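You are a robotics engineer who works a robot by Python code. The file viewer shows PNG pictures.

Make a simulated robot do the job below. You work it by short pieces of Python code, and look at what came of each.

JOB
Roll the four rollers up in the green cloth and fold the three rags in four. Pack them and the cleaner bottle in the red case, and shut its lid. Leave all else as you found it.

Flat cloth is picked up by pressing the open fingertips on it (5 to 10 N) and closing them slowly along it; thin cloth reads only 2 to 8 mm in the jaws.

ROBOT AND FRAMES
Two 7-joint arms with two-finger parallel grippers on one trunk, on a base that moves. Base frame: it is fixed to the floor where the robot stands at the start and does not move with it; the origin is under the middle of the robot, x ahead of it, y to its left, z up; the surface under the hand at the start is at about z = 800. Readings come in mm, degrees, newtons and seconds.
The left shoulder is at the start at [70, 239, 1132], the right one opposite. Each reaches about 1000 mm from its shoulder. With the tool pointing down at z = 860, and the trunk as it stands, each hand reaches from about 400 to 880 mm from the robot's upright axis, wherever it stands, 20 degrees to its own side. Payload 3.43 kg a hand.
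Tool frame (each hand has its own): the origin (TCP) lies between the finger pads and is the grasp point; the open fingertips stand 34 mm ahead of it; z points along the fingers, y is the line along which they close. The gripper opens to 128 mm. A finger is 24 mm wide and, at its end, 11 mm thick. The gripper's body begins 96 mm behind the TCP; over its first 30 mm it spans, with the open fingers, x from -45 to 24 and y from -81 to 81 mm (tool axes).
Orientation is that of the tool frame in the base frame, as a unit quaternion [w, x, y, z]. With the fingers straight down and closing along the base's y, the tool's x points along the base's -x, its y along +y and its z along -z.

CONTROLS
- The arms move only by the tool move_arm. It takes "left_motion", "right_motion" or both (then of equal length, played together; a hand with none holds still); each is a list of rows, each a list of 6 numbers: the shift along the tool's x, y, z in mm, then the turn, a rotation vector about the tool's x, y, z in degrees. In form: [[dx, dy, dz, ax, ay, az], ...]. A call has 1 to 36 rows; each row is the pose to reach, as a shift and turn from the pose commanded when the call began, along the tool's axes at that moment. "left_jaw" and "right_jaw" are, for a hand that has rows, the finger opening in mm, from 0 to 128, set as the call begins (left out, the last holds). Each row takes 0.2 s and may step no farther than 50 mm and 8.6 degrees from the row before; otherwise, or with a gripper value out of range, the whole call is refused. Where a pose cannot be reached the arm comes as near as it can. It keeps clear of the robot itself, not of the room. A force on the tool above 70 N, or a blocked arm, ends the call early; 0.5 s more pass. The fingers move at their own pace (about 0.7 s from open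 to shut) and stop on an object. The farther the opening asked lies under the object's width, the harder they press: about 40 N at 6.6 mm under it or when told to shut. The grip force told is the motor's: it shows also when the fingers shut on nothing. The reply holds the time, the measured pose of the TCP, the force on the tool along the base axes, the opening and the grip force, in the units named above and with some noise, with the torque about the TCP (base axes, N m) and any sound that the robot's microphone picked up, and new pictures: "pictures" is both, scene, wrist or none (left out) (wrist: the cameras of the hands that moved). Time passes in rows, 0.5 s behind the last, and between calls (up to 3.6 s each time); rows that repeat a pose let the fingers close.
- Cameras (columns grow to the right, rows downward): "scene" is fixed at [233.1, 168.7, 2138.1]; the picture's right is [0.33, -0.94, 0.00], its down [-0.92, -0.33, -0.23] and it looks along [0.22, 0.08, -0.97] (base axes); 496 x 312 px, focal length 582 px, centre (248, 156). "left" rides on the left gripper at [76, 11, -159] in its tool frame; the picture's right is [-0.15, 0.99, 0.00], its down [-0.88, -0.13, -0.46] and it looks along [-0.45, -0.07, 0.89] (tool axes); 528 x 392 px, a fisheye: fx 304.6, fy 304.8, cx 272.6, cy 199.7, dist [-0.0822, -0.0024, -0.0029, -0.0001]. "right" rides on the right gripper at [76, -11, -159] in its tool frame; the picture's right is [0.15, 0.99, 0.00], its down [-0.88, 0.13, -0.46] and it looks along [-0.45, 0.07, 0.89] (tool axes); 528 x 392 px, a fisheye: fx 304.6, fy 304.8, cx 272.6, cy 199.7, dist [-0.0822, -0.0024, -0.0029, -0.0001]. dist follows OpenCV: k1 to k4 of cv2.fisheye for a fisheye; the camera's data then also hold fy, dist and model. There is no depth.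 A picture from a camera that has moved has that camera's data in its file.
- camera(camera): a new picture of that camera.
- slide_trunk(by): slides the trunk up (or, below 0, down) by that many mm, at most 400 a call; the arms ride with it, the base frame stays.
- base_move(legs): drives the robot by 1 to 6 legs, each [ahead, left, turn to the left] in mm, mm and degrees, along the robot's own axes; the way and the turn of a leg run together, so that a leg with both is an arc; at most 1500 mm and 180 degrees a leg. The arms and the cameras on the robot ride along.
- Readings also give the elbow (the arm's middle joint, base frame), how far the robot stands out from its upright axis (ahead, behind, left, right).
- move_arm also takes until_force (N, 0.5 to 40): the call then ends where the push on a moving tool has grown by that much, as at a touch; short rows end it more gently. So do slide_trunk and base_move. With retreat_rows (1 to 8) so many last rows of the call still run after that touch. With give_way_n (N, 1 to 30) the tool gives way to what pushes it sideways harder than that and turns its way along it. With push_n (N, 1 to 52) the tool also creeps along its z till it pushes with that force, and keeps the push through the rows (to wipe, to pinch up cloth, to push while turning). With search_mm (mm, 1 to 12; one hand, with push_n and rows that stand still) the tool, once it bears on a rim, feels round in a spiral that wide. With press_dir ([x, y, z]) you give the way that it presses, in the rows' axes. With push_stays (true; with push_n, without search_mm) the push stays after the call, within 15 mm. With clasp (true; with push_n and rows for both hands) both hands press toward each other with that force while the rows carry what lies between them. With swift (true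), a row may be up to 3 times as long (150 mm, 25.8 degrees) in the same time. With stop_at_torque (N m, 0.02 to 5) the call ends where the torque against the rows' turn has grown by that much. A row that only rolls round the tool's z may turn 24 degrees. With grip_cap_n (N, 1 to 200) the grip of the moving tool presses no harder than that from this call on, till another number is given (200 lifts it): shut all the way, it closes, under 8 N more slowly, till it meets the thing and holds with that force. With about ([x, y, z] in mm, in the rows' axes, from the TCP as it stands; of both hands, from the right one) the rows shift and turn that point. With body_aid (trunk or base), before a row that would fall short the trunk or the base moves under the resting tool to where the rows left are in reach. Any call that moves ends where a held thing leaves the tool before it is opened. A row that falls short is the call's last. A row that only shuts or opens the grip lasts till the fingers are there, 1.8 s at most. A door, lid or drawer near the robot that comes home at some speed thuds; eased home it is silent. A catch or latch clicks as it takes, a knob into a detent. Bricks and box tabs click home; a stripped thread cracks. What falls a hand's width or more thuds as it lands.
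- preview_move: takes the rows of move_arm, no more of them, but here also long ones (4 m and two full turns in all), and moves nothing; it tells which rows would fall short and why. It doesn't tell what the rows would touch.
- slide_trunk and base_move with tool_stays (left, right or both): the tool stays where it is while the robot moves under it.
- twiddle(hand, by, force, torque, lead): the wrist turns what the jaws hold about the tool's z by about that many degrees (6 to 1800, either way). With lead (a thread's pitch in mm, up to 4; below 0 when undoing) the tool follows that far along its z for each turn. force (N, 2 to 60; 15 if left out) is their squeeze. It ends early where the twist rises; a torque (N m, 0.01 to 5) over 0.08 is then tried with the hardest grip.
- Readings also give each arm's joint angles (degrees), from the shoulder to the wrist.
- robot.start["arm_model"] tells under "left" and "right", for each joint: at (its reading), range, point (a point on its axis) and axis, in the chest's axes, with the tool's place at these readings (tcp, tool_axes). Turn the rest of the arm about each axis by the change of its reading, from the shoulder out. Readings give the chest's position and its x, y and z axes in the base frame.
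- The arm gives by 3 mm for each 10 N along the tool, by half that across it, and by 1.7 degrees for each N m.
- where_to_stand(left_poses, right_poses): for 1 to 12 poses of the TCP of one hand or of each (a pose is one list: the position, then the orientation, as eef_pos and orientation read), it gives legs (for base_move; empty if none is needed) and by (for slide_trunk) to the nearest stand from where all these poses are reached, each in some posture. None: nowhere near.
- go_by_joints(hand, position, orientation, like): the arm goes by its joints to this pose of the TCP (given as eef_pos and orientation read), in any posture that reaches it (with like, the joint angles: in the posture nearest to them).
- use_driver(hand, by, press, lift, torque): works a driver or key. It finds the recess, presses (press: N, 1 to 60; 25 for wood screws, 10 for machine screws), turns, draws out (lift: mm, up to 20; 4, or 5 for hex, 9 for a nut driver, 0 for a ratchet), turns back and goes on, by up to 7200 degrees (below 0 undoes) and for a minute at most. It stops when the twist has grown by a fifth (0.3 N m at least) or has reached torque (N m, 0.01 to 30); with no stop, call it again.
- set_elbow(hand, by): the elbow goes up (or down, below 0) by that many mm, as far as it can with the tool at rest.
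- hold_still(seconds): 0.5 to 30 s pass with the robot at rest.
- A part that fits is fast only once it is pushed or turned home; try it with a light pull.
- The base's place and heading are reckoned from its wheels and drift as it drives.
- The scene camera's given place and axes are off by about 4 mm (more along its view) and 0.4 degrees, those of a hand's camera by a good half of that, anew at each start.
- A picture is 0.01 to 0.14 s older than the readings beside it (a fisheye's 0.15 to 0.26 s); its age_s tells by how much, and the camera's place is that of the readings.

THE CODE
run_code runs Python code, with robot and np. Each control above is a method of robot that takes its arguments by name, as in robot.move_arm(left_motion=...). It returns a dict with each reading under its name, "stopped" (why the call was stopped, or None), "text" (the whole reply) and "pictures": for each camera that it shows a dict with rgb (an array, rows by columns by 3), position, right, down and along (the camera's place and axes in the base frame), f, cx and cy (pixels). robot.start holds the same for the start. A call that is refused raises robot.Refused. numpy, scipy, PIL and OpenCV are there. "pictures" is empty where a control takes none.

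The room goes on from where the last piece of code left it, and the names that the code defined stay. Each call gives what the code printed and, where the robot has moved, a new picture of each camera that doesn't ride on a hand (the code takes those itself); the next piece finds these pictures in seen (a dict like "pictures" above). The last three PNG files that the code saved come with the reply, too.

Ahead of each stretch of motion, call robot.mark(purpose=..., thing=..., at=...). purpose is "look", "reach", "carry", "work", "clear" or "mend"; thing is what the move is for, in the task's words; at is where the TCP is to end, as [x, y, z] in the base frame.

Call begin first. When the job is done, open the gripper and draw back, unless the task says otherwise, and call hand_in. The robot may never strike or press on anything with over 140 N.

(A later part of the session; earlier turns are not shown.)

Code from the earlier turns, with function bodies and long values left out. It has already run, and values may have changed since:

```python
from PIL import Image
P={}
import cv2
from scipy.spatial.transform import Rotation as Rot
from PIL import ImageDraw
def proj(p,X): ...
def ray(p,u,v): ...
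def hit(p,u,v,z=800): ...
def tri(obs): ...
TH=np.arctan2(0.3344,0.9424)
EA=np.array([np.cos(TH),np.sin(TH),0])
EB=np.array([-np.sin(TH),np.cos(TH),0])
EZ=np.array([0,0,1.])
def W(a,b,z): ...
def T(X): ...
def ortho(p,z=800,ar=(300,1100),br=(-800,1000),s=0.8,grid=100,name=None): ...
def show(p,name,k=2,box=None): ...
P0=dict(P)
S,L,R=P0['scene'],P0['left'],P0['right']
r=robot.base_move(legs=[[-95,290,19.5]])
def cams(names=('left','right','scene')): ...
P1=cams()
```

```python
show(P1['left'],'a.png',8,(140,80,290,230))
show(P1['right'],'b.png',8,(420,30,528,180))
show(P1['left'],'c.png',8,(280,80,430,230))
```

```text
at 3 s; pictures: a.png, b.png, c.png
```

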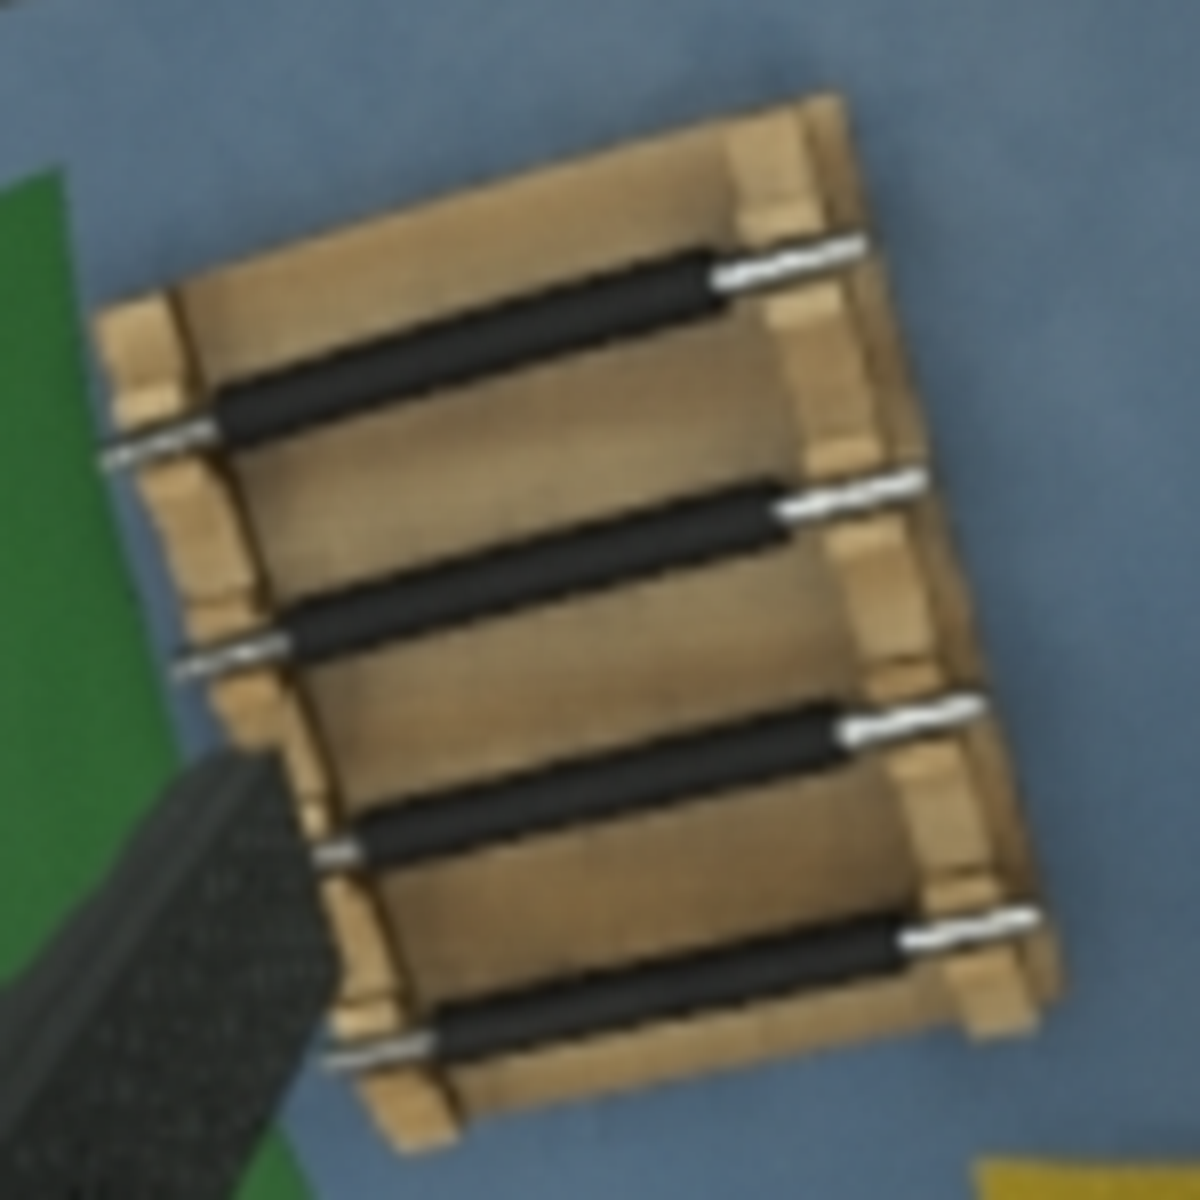

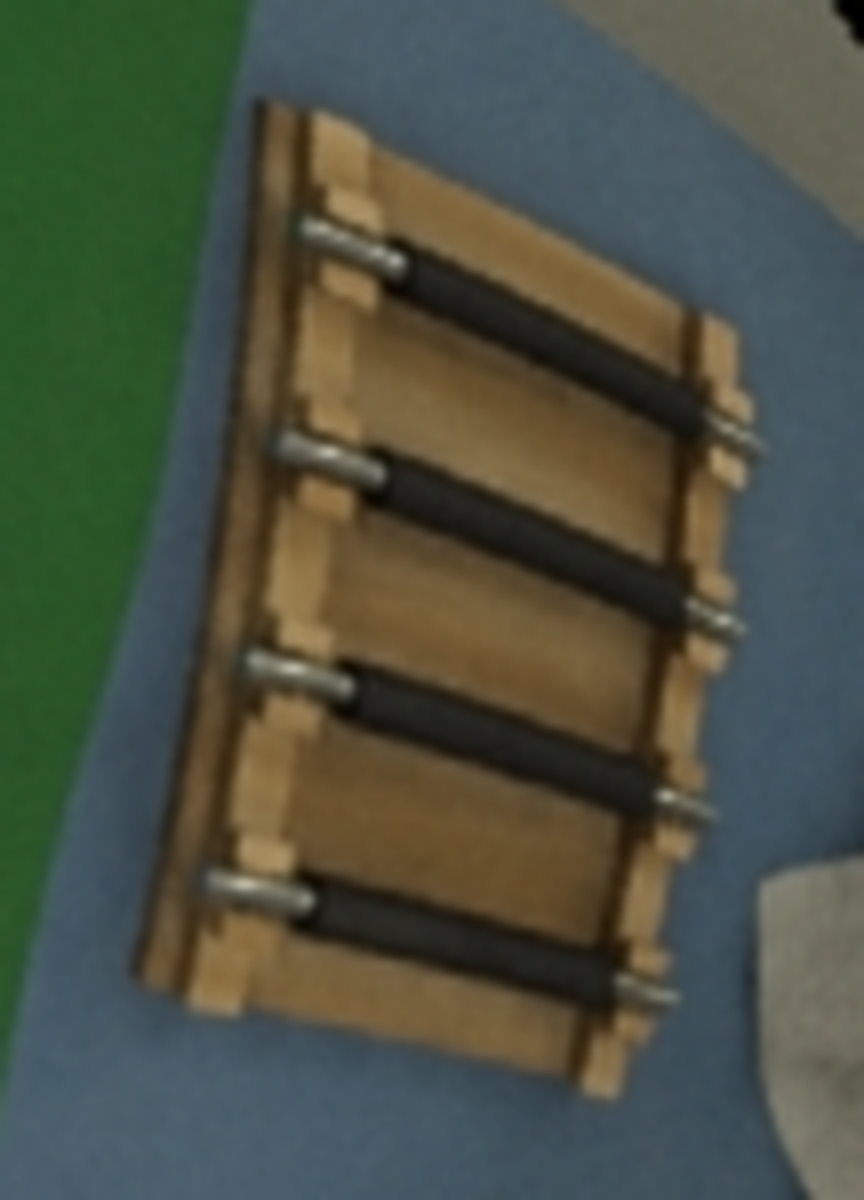

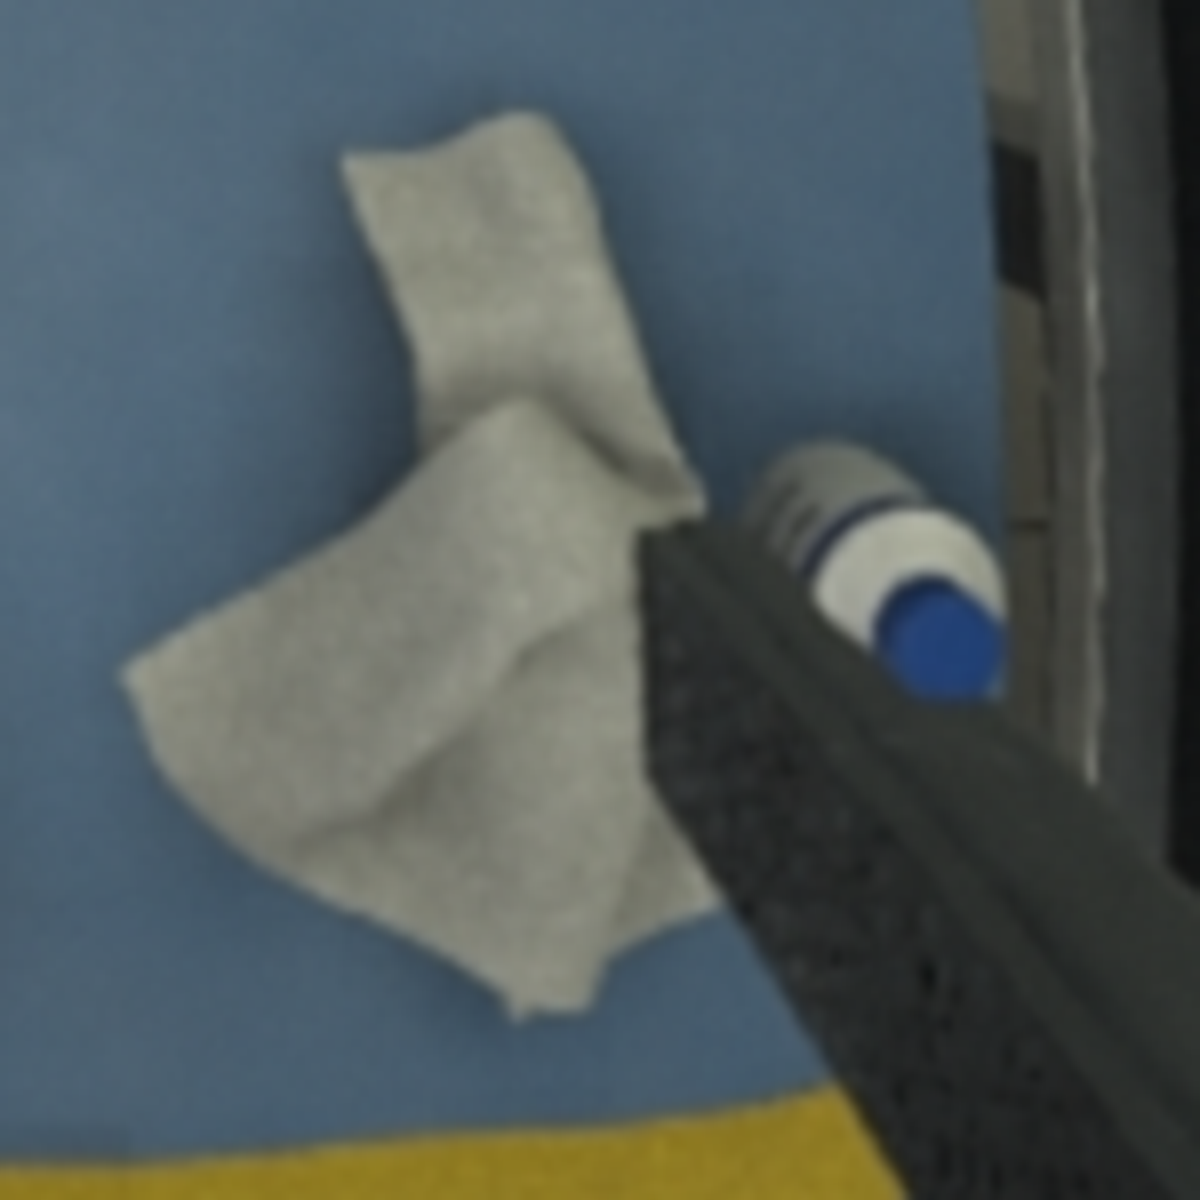

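```python
def px(x,y,k,box=(0,0)): return (box[0]+x/k-0.5, box[1]+y/k-0.5)
L1,R1=P1['left'],P1['right']
pts={'r1R':((220,422),(405,265)),'r1L':((715,280),(703,420)),'r2R':((290,640),(385,475)),'r2L':((780,512),(688,610)),
'r3R':((362,848),(352,688)),'r3L':((840,735),(655,797)),'r4R':((435,1040),(315,905)),'r4L':((902,940),(615,985)),
'e1R':((100,462),(297,226)),'e1L':((865,245),(762,445)),'e4R':((325,1060),(203,883)),'e4L':((1038,915),(678,997))}
for n,(l,r_) in pts.items():
    X,e=tri([(L1,*px(*l,8,(140,80))),(R1,*px(*r_,8,(420,30)))]);print(n,T(X).round(1),e)
for n,(l,r_) in {'gNL':((296,203),(904,52)),'gFL':((371,491),(835,358)),'yNR':((524,450),(961,364)),'gFR':((167,507),(498,301)),'oNL':((385,500),(839,371))}.items():
    X,e=tri([(L1,*px(*l,2)),(R1,*px(*r_,2))]);print(n,T(X).round(1),e)
X,e=tri([(L1,*px(167,507,2)),(R1,*px(498,301,2)),(P0['left'],*px(556,277,2))]);print(T(X),e)
X,e=tri([(L1,*px(371,491,2)),(R1,*px(835,358,2)),(P0['left'],*px(852,143,2))]);print(T(X),e)
X,e=tri([(P0['right'],*px(711,376,2)),(R1,*px(27,356,2))]);print('BR',T(X),e)
X,e=tri([(P0['left'],*px(544,397,2)),(R1,*px(430,415,2)),(L1,*px(114,597,2))]);print('BL',T(X),e)
X,e=tri([(P0['left'],*px(329,41,2)),(P0['scene'],*px(443,582,3))]);print('FL',T(X),e)
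```

```text
r1R [485.2 654.2 832.5] [array([-0.1, -0.2]), array([0. , 0.2])]
r1L [478.7 762.4 833.7] [array([0.3, 0.6]), array([-0.1, -0.6])]
r2R [534.6 657.4 832.5] [array([-0.1, -0.2]), array([0. , 0.2])]
r2L [527.5 766.4 834.5] [array([0.4, 0.8]), array([-0.1, -0.7])]
r3R [583.8 660.4 831.8] [array([-0.1, -0.2]), array([0. , 0.2])]
r3L [576.4 769.1 833.4] [array([0.3, 0.6]), array([-0.1, -0.6])]
r4R [632.7 664.5 832. ] [array([0.1, 0.2]), array([-0. , -0.2])]
r4L [625.2 773.1 832.1] [array([0.3, 0.7]), array([-0.1, -0.7])]
e1R [488.2 623.7 830.1] [array([-0. , -0.1]), array([0. , 0.1])]
e1L [475.7 791.6 831.7] [array([-0.1, -0.3]), array([0. , 0.2])]
e4R [636.4 634.6 827.3] [array([0.1, 0.1]), array([-0. , -0.2])]
e4L [623.  802.2 831.1] [array([0. , 0.1]), array([-0. , -0.1])]
gNL [425.8 620.5 807.2] [array([-0.2, -0.4]), array([0.1, 0.4])]
gFL [722.2 611.8 807.5] [array([ 0., -0.]), array([-0., -0.])]
yNR [698.4 775.7 805.4] [array([0.4, 1. ]), array([-0.1, -1. ])]
gFR [721.8 313.9 806.1] [array([-0.3, -0.7]), array([0.2, 1.1])]
oNL [735.3 622.5 805.3] [array([-0.2, -0.4]), array([0.1, 0.5])]
[721.84924772 314.08504385 806.1676361 ] [array([-0.3, -0.6]), array([0.3, 1.2]), array([-0.1, -0.1])]
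[721.72066039 611.07182837 806.72573031] [array([-0.3, -0.4]), array([-0.4, -0.5]), array([1. , 0.5])]
BR [ 756.19431378 -100.02508659  939.0746336 ] [array([-0.2, -0.9]), array([-0.1,  0.6])]
BL [748.9871286  287.6970546  952.12908449] [array([-1.3, -1. ]), array([0.4, 1.8]), array([ 0.1, -0.1])]
FL [482.27903295 287.34111324 943.06239737] [array([ 1.3, -3. ]), array([ 1.6, -1.3])]
at 3 s; pictures: none, as the robot has not moved
```

```python
from scipy.spatial.transform import Slerp
from scipy.optimize import least_squares
ST={'last':r}
AM=robot.start['arm_model']
def q2R(q): return Rot.from_quat([q[1],q[2],q[3],q[0]])
def R2q(R): q=R.as_quat(); return [float(q[3]),float(q[0]),float(q[1]),float(q[2])]
RT=Rot.from_rotvec([0,0,TH])
R0=Rot.from_matrix(np.diag([-1.,1,-1]))
def ori(yaw=0,ta=0,tb=0):
    """yaw: about the vertical (0: closing along b, camera toward the robot). ta>0: fingers point away (+a). tb>0: fingers point to +b"""
    return RT*Rot.from_rotvec([0,-np.radians(ta),0])*Rot.from_rotvec([np.radians(tb),0,0])*Rot.from_rotvec([0,0,np.radians(yaw)])*R0
def pose(a,b,z,yaw=0,ta=0,tb=0,R=None):
    """pose whose fingertip centre is at a,b,z (table frame)"""
    if R is None: R=ori(yaw,ta,tb)
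    return (W(a,b,z)-34*R.apply([0,0,1]),R)
def cur(h):
    s=ST['last']; return (np.array(s[h+'_eef_pos'],float),q2R(s[h+'_orientation']))
def tip(h,p=None):
    p,R=cur(h) if p is None else p; return T(p+34*R.apply([0,0,1]))
def fk(h,q,chest):
    m=AM[h]; p=np.array(m['tcp']); Rm=np.array(m['tool_axes']).T; pts=[np.array(x) for x in m['point']]
    pts=pts+[p]
    for i in range(6,-1,-1):
        ax=np.array(m['axis'][i]);Q=Rot.from_rotvec(ax/np.linalg.norm(ax)*np.radians(q[i]-m['at'][i])).as_matrix();c=np.array(m['point'][i])
        for j in range(i+1,8): pts[j]=c+Q@(pts[j]-c)
        Rm=Q@Rm
    cp,cR=chest
    return [cp+cR@x for x in pts],Rot.from_matrix(cR@Rm)
def chest_at(a,b,z=1132,hd=0): 
    return (W(a+4,b+4,z),Rot.from_rotvec([0,0,TH+np.radians(hd)]).as_matrix())
def ik(h,P,chest,q0=None):
    if q0 is None: q0=np.array(ST['last'][h+'_joint angles'],float)
    rg=np.array(AM[h]['range'])
    def f(q):
        pts,R=fk(h,q,chest)
        return np.r_[pts[-1]-P[0],np.degrees((R*P[1].inv()).as_rotvec())*4,(q-q0)*0.02]
    s=least_squares(f,np.clip(q0,rg[:,0]+3,rg[:,1]-3),bounds=(rg[:,0]+2,rg[:,1]-2),max_nfev=60)
    return s.x.round(0),np.linalg.norm(s.fun[:6]).round(1),T(fk(h,s.x,chest)[0][3]).round(0)
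def state(s=None):
    s=s or ST['last']
    print('t',s['t'],'stopped',s['stopped'],'base',T([*s['robot x, y, heading'][:2],0])[:2].round(1),round(s['robot x, y, heading'][2]-np.degrees(TH),1),'chest z',s['chest position'][2])
    for h in ('left','right'):
        p,R=cur(h); z=RT.inv().apply(R.apply([0,0,1])); y=RT.inv().apply(R.apply([0,1,0]))
        print(h,'tip',tip(h).round(1),'z',z.round(2),'y',y.round(2),'F',T(s[h+'_force']).round(1),'w',s[h+'_gripper_width'],'gf',s[h+'_gripper_force'],'q',np.round(s[h+'_joint angles']).astype(int).tolist(),'el',T(s[h+'_elbow']).round(0))
    for l in s['text'].split('\n'):
        if not any(l.startswith(k) for k in ('t:','left_','right_','trunk travel','robot x','stands out','chest ')): print('  >',l)
state()
for base in [(0,480),(70,480)]:
  ch=chest_at(*base)
  for h,P in [('left',pose(482,708,822,-86)),('left',pose(630,719,822,-86)),('left',pose(445,560,803,-90)),('right',pose(445,370,803,-90)),('left',pose(700,560,803,-90)),('right',pose(700,370,803,-90)),('left',pose(900,590,803,-90)),('right',pose(900,380,803,-90)),('left',pose(990,590,803,-90,20)),('right',pose(990,380,803,-90,20)),('right',pose(450,370,830,-90,40)),('right',pose(600,370,830,-90,-40)),('left',pose(600,560,830,-90,-40))]:
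    print(base,h,tip(h,P).round(0),*ik(h,P,ch))
```

```text
t 2.5 stopped None base [-42.7 298. ] -0.4 chest z 1131.7
left tip [ 477.3  830.9 1100.2] z [-0.   -0.01 -1.  ] y [ 0.01  1.   -0.01] F [ 0.2 -0.2  0. ] w 128.1 gf 0.1 q [146, 66, -129, 91, 111, -103, 20] el [ 158.  915. 1284.]
right tip [ 648.   341.7 1068. ] z [-0. -0. -1.] y [ 0.01  1.   -0.  ] F [-0.   0.5 -0.1] w 128.1 gf 0.1 q [111, 0, -95, 54, -70, 98, -125] el [ 425.   87. 1281.]
(0, 480) left [482. 708. 822.] [ 110.   44. -123.  126.   91.  -66.   -9.] 0.0 [ 381. 1001. 1228.]
(0, 480) left [630. 719. 822.] [ 105.   37. -120.   97.  100.  -68.  -32.] 0.0 [ 420.  956. 1211.]
(0, 480) left [445. 560. 803.] [ 103.   24. -116.  126.   88.  -66.   10.] 0.0 [ 465.  868. 1212.]
(0, 480) right [445. 370. 803.] [ 87.  33. -97. 128. -97.  85.   5.] 0.0 [ 444.   34. 1107.]
(0, 480) left [700. 560. 803.] [  98.   15. -115.   74.  105.  -70.  -35.] 0.0 [ 489.  802. 1178.]
(0, 480) right [700. 370. 803.] [  95.   20. -109.   76.  -81.   75.  -36.] 0.0 [ 482.  125. 1156.]
(0, 480) left [900. 590. 803.] [  86.   -5. -102.   10.  100.  -75.  -75.] 52.8 [ 492.  654. 1099.]
(0, 480) right [900. 380. 803.] [ 86.  -5. -96.  10. -86.  76. -75.] 53.5 [ 492.  312. 1099.]
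(0, 480) left [990. 590. 803.] [ 83.  -4. -93.  10.  85. -55. -73.] 55.5 [ 491.  655. 1085.]
(0, 480) right [990. 380. 803.] [ 83.  -5. -93.  10. -96.  55. -73.] 56.3 [ 491.  312. 1084.]
(0, 480) right [450. 370. 830.] [  78.   22.  -99.  142. -136.  113.   27.] 49.8 [ 469.  111. 1044.]
(0, 480) right [600. 370. 830.] [  90.   10. -113.   50.  -51.  106.  -53.] 0.0 [ 497.  197. 1125.]
(0, 480) left [600. 560. 830.] [  89.    7. -109.   47.  127. -107.  -51.] 0.0 [ 498.  740. 1114.]
(70, 480) left [482. 708. 822.] [ 110.   47. -124.  138.   85.  -67.    2.] 0.0 [ 438. 1015. 1226.]
(70, 480) left [630. 719. 822.] [ 108.   42. -122.  111.   96.  -67.  -22.] 0.0 [ 466.  985. 1222.]
(70, 480) left [445. 560. 803.] [ 101.   23. -115.  137.   82.  -68.   24.] 0.0 [ 541.  857. 1202.]
(70, 480) right [445. 370. 803.] [  82.   33.  -94.  140. -100.   90.   17.] 0.0 [ 514.   39. 1079.]
(70, 480) left [700. 560. 803.] [ 100.   20. -116.   91.  100.  -68.  -23.] 0.0 [ 548.  836. 1195.]
(70, 480) right [700. 370. 803.] [  94.   26. -107.   93.  -86.   75.  -24.] 0.0 [ 538.   85. 1155.]
(70, 480) left [900. 590. 803.] [  87.   -6. -113.   10.  112.  -83.  -75.] 4.4 [ 562.  649. 1100.]
(70, 480) right [900. 380. 803.] [  86.   -6. -100.   10.  -81.   84.  -74.] 5.2 [ 561.  318. 1099.]
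(70, 480) left [990. 590. 803.] [  86.   -5. -110.   10.  103.  -62.  -73.] 4.0 [ 561.  650. 1091.]
(70, 480) right [990. 380. 803.] [  85.   -6. -101.   10.  -87.   63.  -72.] 4.9 [ 560.  318. 1089.]
(70, 480) right [450. 370. 830.] [  88.    4. -114.  142. -120.  113.   55.] 87.4 [ 568.  244. 1108.]
(70, 480) right [600. 370. 830.] [  98.   16. -122.   74.  -43.   92.  -45.] 0.0 [ 557.  149. 1173.]
(70, 480) left [600. 560. 830.] [  91.   15. -108.   71.  129.  -98.  -38.] 0.0 [ 561.  805. 1131.]
at 3 s; pictures: none, as the robot has not moved
```

```python
def dense(P0_,wps,blend=25,v=45,w=8):
    Ps=[P0_]+list(wps)
    pos=np.array([p[0] for p in Ps]); Rs=Rot.concatenate([p[1] for p in Ps])
    seg=np.array([max(np.linalg.norm(pos[i+1]-pos[i])/v,np.degrees((Rs[i+1]*Rs[i].inv()).magnitude())/w,1e-3) for i in range(len(Ps)-1)])
    return pos,Rs,seg
def sample(pos,Rs,seg,ts,blend):
    kt=np.r_[0,np.cumsum(seg)]; sl=Slerp(kt,Rs); out=[]
    lin=lambda t:np.array([np.interp(t,kt,pos[:,k]) for k in range(3)])
    for t in ts:
        t=min(t,kt[-1]); p=lin(t)
        for i in range(1,len(pos)-1):
            d1=np.linalg.norm(pos[i]-pos[i-1]);d2=np.linalg.norm(pos[i+1]-pos[i])
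            t1=seg[i-1]*min(0.5,blend/max(d1,1e-6));t2=seg[i]*min(0.5,blend/max(d2,1e-6))
            if blend>0 and kt[i]-t1<t<kt[i]+t2:
                u=(t-(kt[i]-t1))/(t1+t2)
                p=(1-u)**2*lin(kt[i]-t1)+2*u*(1-u)*pos[i]+u*u*lin(kt[i]+t2)
        out.append((p,sl(t)))
    return out
def torows(P0_,Ps):
    Ri=P0_[1].inv()
    return [[round(float(x),2) for x in np.r_[Ri.apply(p-P0_[0]),np.degrees((Ri*R).as_rotvec())]] for p,R in Ps]
def plan(left=None,right=None,v=42,w=7.5,blend=25,ease=True,hold=0,pre=0,base=None):
    H={h:x for h,x in (('left',left),('right',right)) if x}
    B={h:(base[h] if base and h in base else cur(h)) for h in H}
    D={h:dense(B[h],H[h],v=v,w=w) for h in H}
    if len(H)==2 and len(left)==len(right):
        s=np.maximum(D['left'][2],D['right'][2]); D={h:(D[h][0],D[h][1],s) for h in H}
    tot=max(D[h][2].sum() for h in H)
    n0=max(1,int(np.ceil(tot-1e-6)))
    while True:
        st=np.ones(n0)
        if ease and tot>1.5: st=np.r_[0.5,np.ones(max(n0-1,0)),0.5]
        fr=np.cumsum(st)/st.sum()
        rows={h:[[0.]*6]*pre+torows(B[h],sample(*D[h],fr*D[h][2].sum(),blend)) for h in H}
        ok=True
        for h in H:
            A=np.array([[0]*6]+rows[h]); 
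            if np.linalg.norm(np.diff(A[:,:3],axis=0),axis=1).max()>49.5: ok=False
            Q=Rot.from_rotvec(np.radians(A[:,3:])); 
            if np.degrees((Q[1:]*Q[:-1].inv()).magnitude()).max()>8.5: ok=False
        if ok: break
        n0+=1
    return {h+'_motion':rows[h]+[rows[h][-1]]*hold for h in H}
CMD={}
def go(left=None,right=None,lj=None,rj=None,v=42,w=7.5,blend=25,ease=True,hold=0,pre=0,base=None,quiet=False,**kw):
    a=plan(left,right,v,w,blend,ease,hold,pre,base)
    if lj is not None: a['left_jaw']=lj
    if rj is not None: a['right_jaw']=rj
    r=robot.move_arm(**a,**kw); ST['last']=r
    if left: CMD['left']=left[-1]
    if right: CMD['right']=right[-1]
    if not quiet or r['stopped']: state()
    return r
def pv(left=None,right=None,**k):
    r=robot.preview_move(**plan(left,right,**k)); print(r['text'])
def jaw(lj=None,rj=None,n=1,quiet=False,**kw):
    a={}
    if lj is not None: a.update(left_motion=[[0]*6]*n,left_jaw=lj)
    if rj is not None: a.update(right_motion=[[0]*6]*n,right_jaw=rj)
    r=robot.move_arm(**a,**kw); ST['last']=r
    if not quiet or r['stopped']: state()
    return r
def mark(purpose,thing,P): robot.mark(purpose=purpose,thing=thing,at=[round(float(x)) for x in P[0]])
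def drive(a,b,**kw):
    x,y,hd=ST['last']['robot x, y, heading']; d=W(a,b,0)[:2]-[x,y]; dh=np.degrees(TH)-hd
    if abs(dh)<0.8: dh=0
    c=np.radians(hd+dh/2); leg=[d[0]*np.cos(c)+d[1]*np.sin(c),-d[0]*np.sin(c)+d[1]*np.cos(c),dh]
    r=robot.base_move(legs=[[round(float(t),1) for t in leg]],**kw); ST['last']=r; state(); return r
PL=pose(482,708,900,-86)
mark('reach','rollers',PL)
drive(0,480)
pv(left=[PL],right=[pose(540,230,1050,-90)])
```

```text
t 4.9 stopped None base [1.000e-01 4.759e+02] -0.5 chest z 1131.7
left tip [ 523.1 1010.1 1101.2] z [-0. -0. -1.] y [ 0.01  1.   -0.  ] F [-0.3 -0.1 -1. ] w 128.1 gf 0.0 q [146, 66, -129, 91, 111, -103, 20] el [ 204. 1096. 1285.]
right tip [ 692.7  520.5 1067.9] z [-0. -0. -1.] y [ 0.01  1.   -0.  ] F [0.1 0.1 0.1] w 128.1 gf 0.2 q [111, 0, -95, 54, -70, 98, -125] el [ 469.  267. 1281.]
every row is in reach
at 5 s; pictures: scene
```

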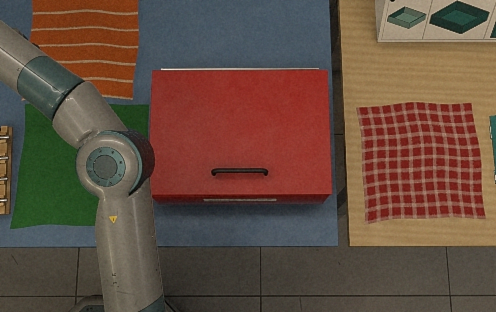

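```python
P2=cams(('left','right'))
ortho(P2['left'],z=805,ar=(400,800),br=(760,1160),s=2.5,grid=50,name='a.png')
mark('reach','rollers',PL)
go(left=[pose(500,800,1020,-55),PL],right=[pose(590,325,1060,-55),pose(540,230,1050,-90)],lj=34,rj=30,blend=80)
P3=cams(('left',))
show(P3['left'],'left.png')
ortho(P3['left'],z=831,ar=(400,700),br=(520,860),s=3,grid=50,name='b.png')
```

```text
t 8.7 stopped None base [1.000e-01 4.759e+02] -0.5 chest z 1130.9
left tip [481.3 707.5 900.9] z [-0.  0. -1.] y [ 1.    0.07 -0.  ] F [-0.4  0.  -0.3] w 33.6 gf 0.0 q [120, 47, -122, 127, 101, -71, -12] el [ 356. 1006. 1275.]
right tip [ 539.1  229.3 1050.2] z [ 0.  0. -1.] y [ 1. -0.  0.] F [0.5 0.  0.4] w 30.2 gf 0.2 q [124, 45, -106, 109, -66, 91, -30] el [ 340.  -47. 1303.]
  > left joints allow a turn about the tool's z of: [160.0, -190.0]
  > right joints allow a turn about the tool's z of: [220.0, -150.0]
at 9 s; pictures: scene, a.png, left.png, b.png
```

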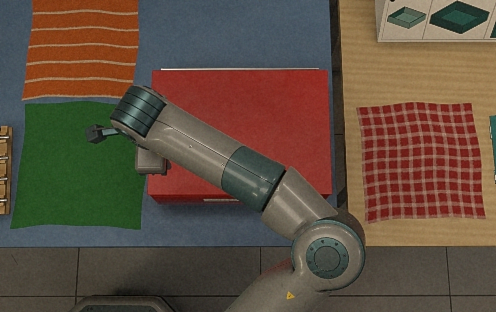

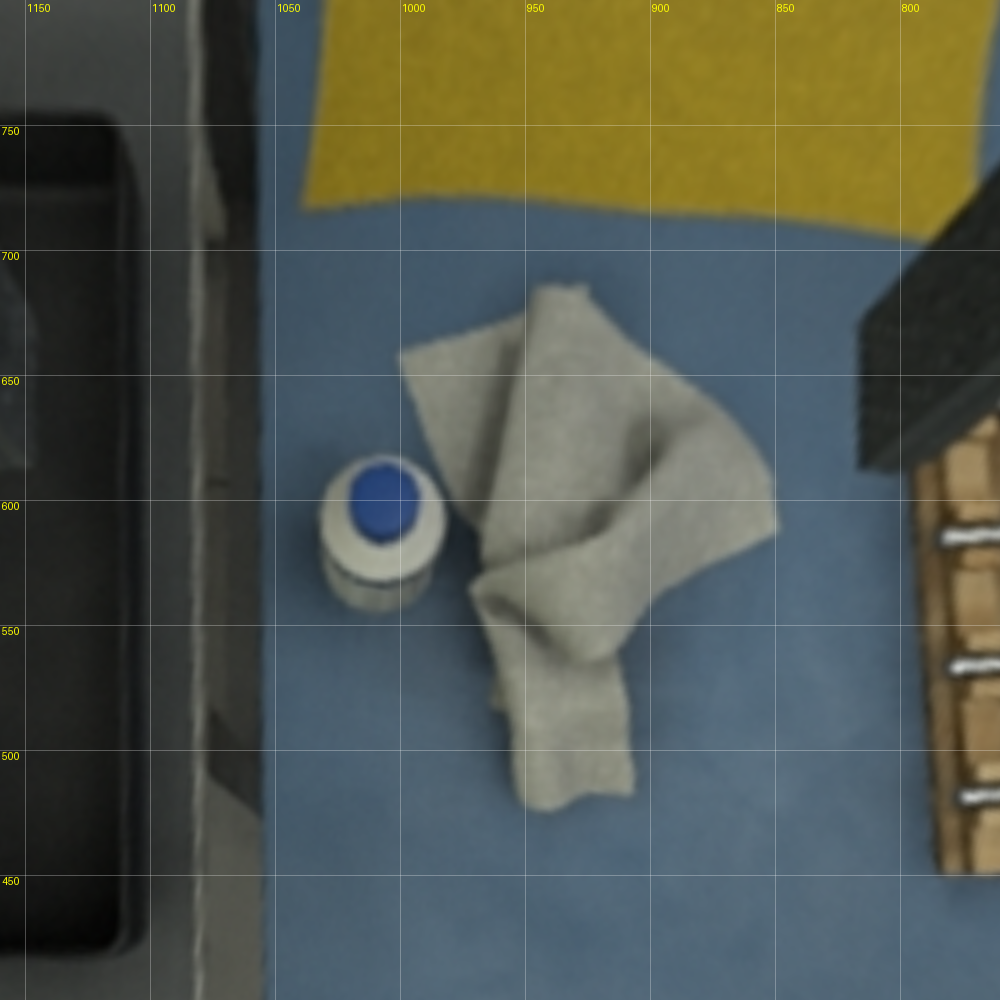

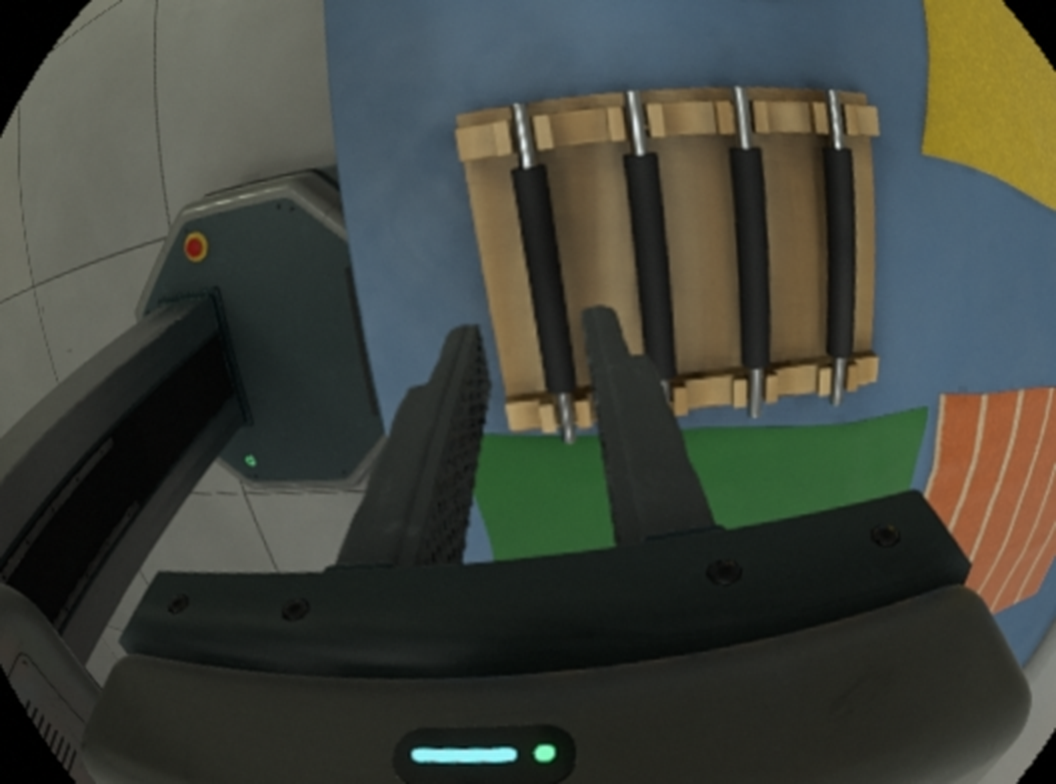

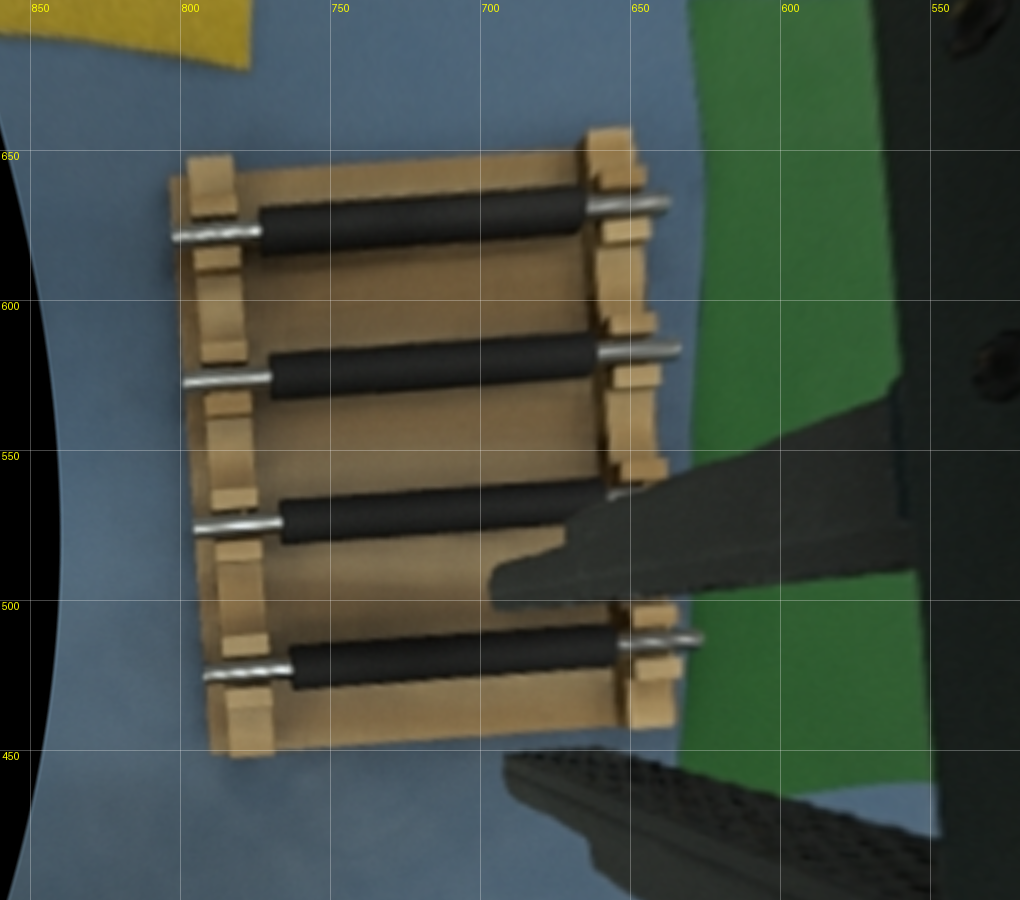

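```python
RO=[(481.5,708.5),(530,712),(578.3,715.5),(627,719)]
P=pose(*RO[0],826,-86); mark('reach','first roller',P)
go(left=[P],v=30,quiet=True)
jaw(lj=10,n=2)
P=pose(517,465,814,-90); mark('carry','first roller',pose(517,465,804,-90))
go(left=[pose(*RO[0],875,-86),pose(517,465,865,-90),P],blend=30)
p=cams(('left',))['left'];show(p,'a.png')
go(left=[pose(517,465,797,-90)],v=3,ease=False,until_force=3)
p=cams(('left',))['left'];show(p,'b.png')
```

```text
t 10.7 stopped None base [1.000e-01 4.759e+02] -0.5 chest z 1131.9
left tip [481.7 708.2 828.6] z [ 0.01 -0.   -1.  ] y [1.   0.06 0.  ] F [0.3 0.1 5.6] w 10.3 gf 3.8 q [113, 46, -125, 128, 91, -66, -9] el [ 376. 1002. 1237.]
right tip [ 539.   229.  1050.4] z [ 0.  0. -1.] y [ 1. -0.  0.] F [0.9 0.1 0.4] w 30.2 gf 0.2 q [124, 45, -106, 109, -66, 91, -30] el [ 340.  -47. 1303.]
  > left joints allow a turn about the tool's z of: [160.0, -180.0]
t 13.6 stopped None base [1.000e-01 4.759e+02] -0.5 chest z 1131.7
left tip [516.9 465.  811.3] z [-0.01  0.   -1.  ] y [ 1.    0.   -0.01] F [-0.2 -0.   0.3] w 9.3 gf 0.1 q [105, 12, -117, 108, 98, -63, 1] el [ 487.  769. 1231.]
right tip [ 539.2  228.1 1050.2] z [ 0.01  0.   -1.  ] y [ 1.   -0.    0.01] F [ 0.1 -0.6 -0.2] w 30.2 gf 0.0 q [124, 45, -106, 109, -66, 91, -30] el [ 339.  -48. 1304.]
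  > left joints allow a turn about the tool's z of: [170.0, -190.0]
t 15.2 stopped stopped in row 5 (left hand): the force on the tool changed by as much as was asked; the commanded pose now lies on the row's line, as far along as the tool got base [1.000e-01 4.759e+02] -0.5 chest z 1131.6
left tip [517.2 466.  801.8] z [-0. -0. -1.] y [ 1.  0. -0.] F [ 0.1 -0.4  0.2] w 9.3 gf 0.1 q [104, 12, -117, 108, 97, -63, 2] el [ 489.  770. 1224.]
right tip [ 539.3  228.  1050. ] z [ 0.  0. -1.] y [ 1. -0.  0.] F [ 0.4 -0.3 -0.3] w 30.2 gf 0.0 q [124, 45, -106, 109, -66, 91, -30] el [ 339.  -48. 1303.]
  > left joints allow a turn about the tool's z of: [170.0, -190.0]
  > stopped in row 5 (left hand): the force on the tool changed by as much as was asked; the commanded pose now lies on the row's line, as far along as the tool got
at 15 s; pictures: scene, a.png, b.png
```

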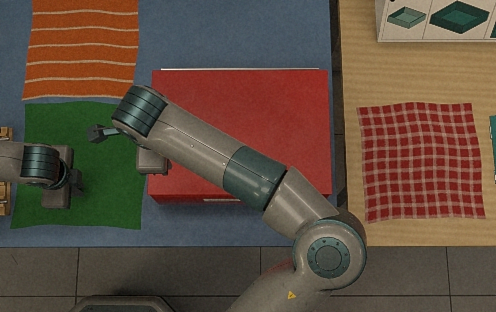

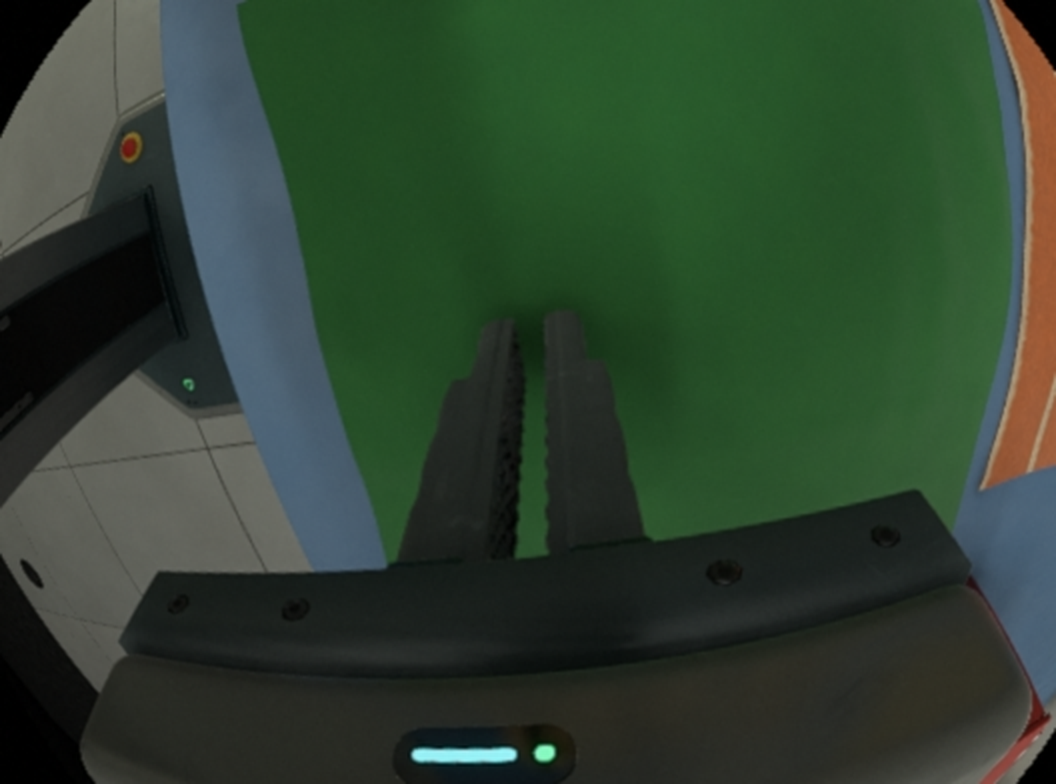

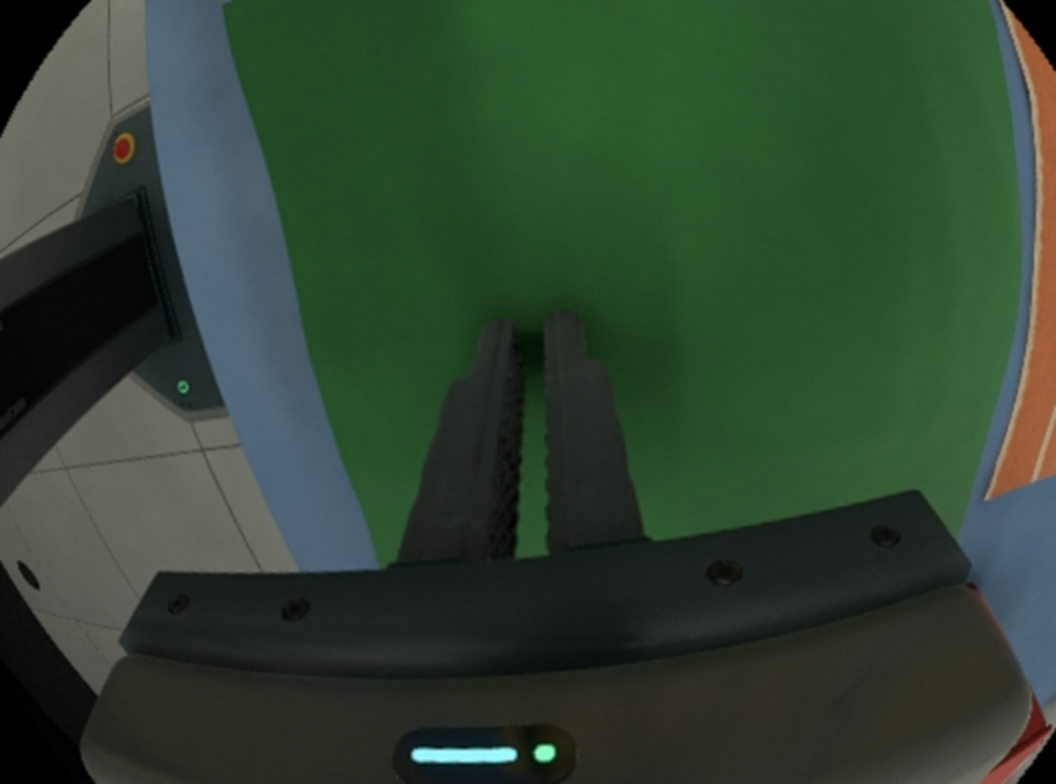

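```python
def cur(h):
    s=ST['last']; p=np.array(s[h+'_eef_pos'],float); R=q2R(s[h+'_orientation']); F=np.array(s[h+'_force'],float)
    if np.linalg.norm(F)>2.5:
        Ft=R.inv().apply(F); p=p-R.apply(Ft*[0.15,0.15,0.3])
    return (p,R)
def meas(h):
    s=ST['last']; return (np.array(s[h+'_eef_pos'],float),q2R(s[h+'_orientation']))
def tip(h,p=None):
    p,R=meas(h) if p is None else p; return T(p+34*R.apply([0,0,1]))
mark('mend','first roller',pose(*RO[0],821,-86))
go(left=[pose(512,490,870,-90),pose(*RO[0],880,-86),pose(*RO[0],850,-86)],lj=34,blend=30)
P4=cams(('left',))
show(P4['left'],'left.png')
ortho(P4['left'],z=828,ar=(400,700),br=(520,860),s=3,grid=50,name='b.png')
```

```text
t 18.2 stopped None base [1.000e-01 4.759e+02] -0.5 chest z 1131.8
left tip [482.1 708.  850.4] z [ 0. -0. -1.] y [1.   0.06 0.  ] F [-0.4  0.   0. ] w 34.4 gf 0.1 q [114, 46, -124, 128, 94, -68, -10] el [ 370. 1005. 1246.]
right tip [ 539.1  229.2 1050.5] z [ 0.  0. -1.] y [ 1. -0.  0.] F [ 0.3 -0.2  0.2] w 30.2 gf 0.0 q [124, 45, -106, 109, -66, 91, -30] el [ 339.  -48. 1303.]
  > left joints allow a turn about the tool's z of: [160.0, -180.0]
at 18 s; pictures: scene, left.png, b.png
```

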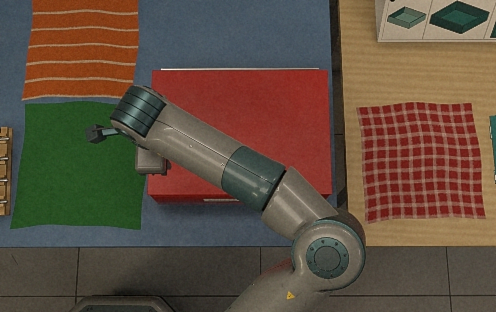

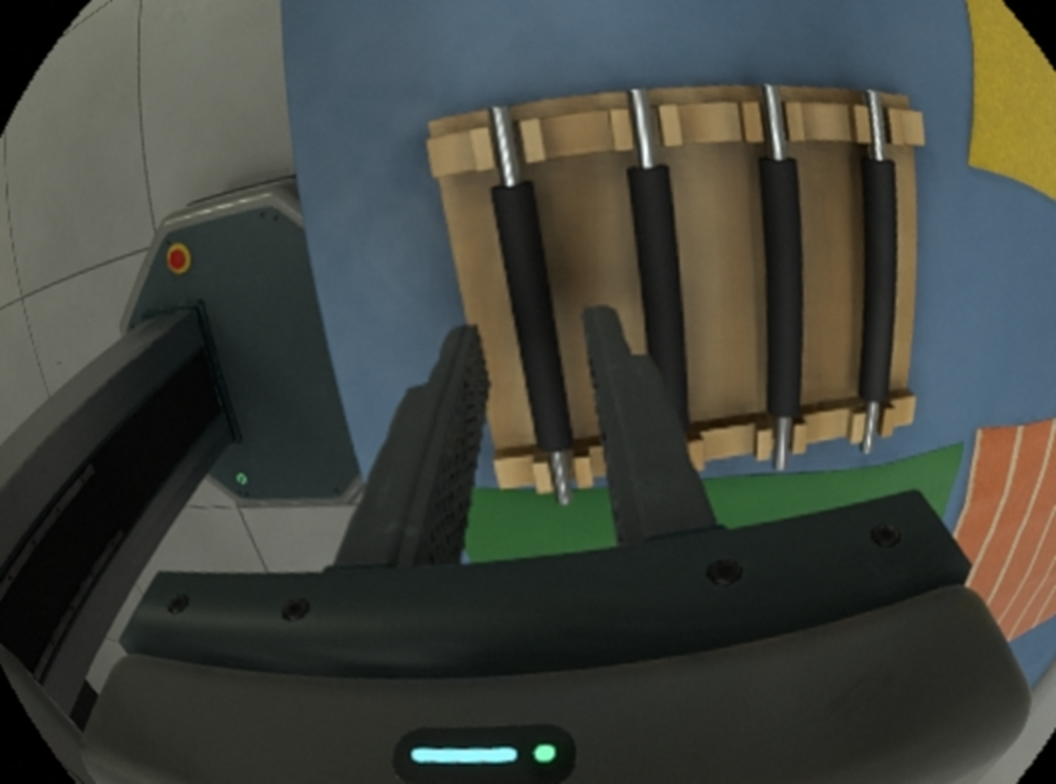

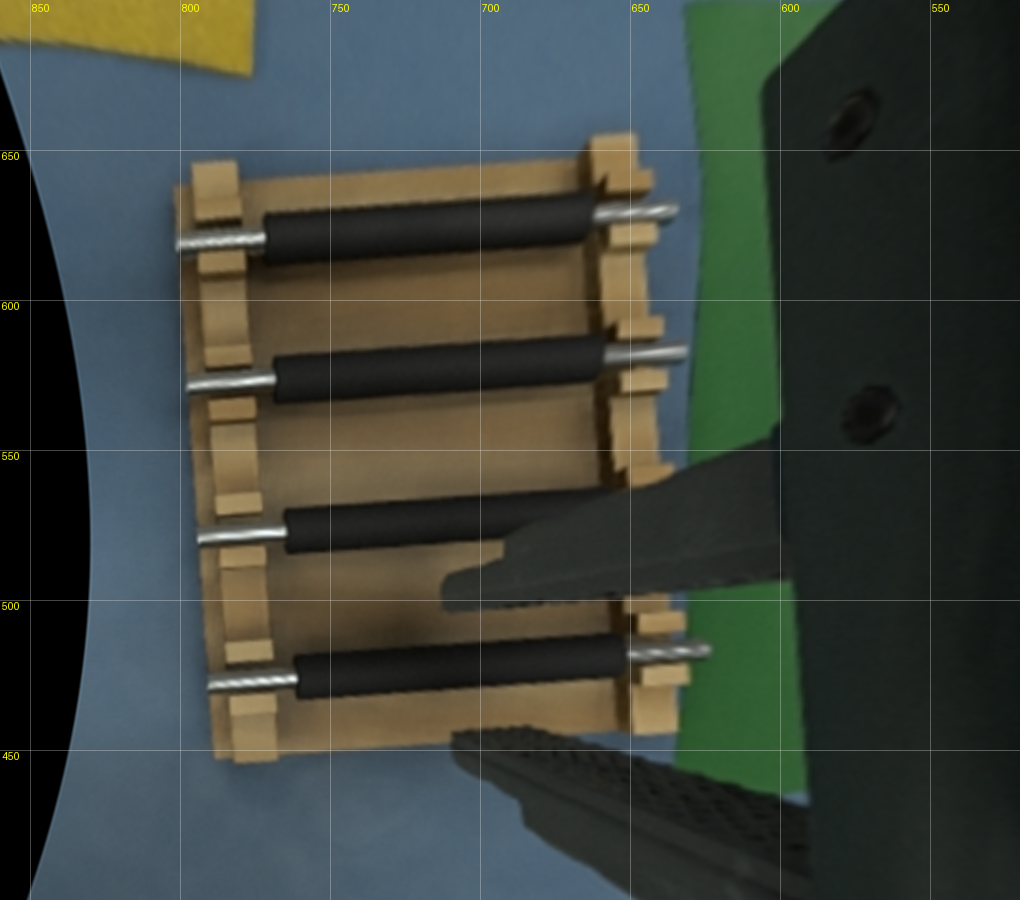

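```python
RO=[(479.3,706.5),(528,710),(577,713.5),(625,717)]
go(left=[pose(*RO[0],821,-86)],v=20)
jaw(lj=8,n=2)
p=cams(('left',))['left'];show(p,'a.png',5,(180,40,380,280))
```

```text
t 19.0 stopped None base [1.000e-01 4.759e+02] -0.5 chest z 1131.8
left tip [479.9 706.  821.1] z [-0.01 -0.   -1.  ] y [ 1.    0.07 -0.01] F [-0.7 -0.4 -0.4] w 34.4 gf 0.0 q [111, 46, -124, 127, 90, -66, -8] el [ 379. 1001. 1229.]
right tip [ 539.1  229.3 1050.4] z [ 0.  0. -1.] y [1. 0. 0.] F [0.2 0.2 0.2] w 30.2 gf 0.1 q [124, 45, -106, 109, -66, 91, -30] el [ 339.  -48. 1303.]
  > left joints allow a turn about the tool's z of: [160.0, -180.0]
t 19.8 stopped None base [1.000e-01 4.759e+02] -0.5 chest z 1131.8
left tip [479.8 706.3 820.8] z [-0. -0. -1.] y [ 1.    0.07 -0.  ] F [-0.   0.5  1.2] w 15.4 gf 26.5 q [111, 46, -124, 127, 90, -66, -8] el [ 379. 1001. 1228.]
right tip [ 539.1  229.2 1050.5] z [ 0.  0. -1.] y [ 1. -0.  0.] F [ 0.1 -0.   0.2] w 30.2 gf 0.0 q [124, 45, -106, 109, -66, 91, -30] el [ 339.  -48. 1303.]
  > left joints allow a turn about the tool's z of: [160.0, -180.0]
at 20 s; pictures: scene, a.png
```

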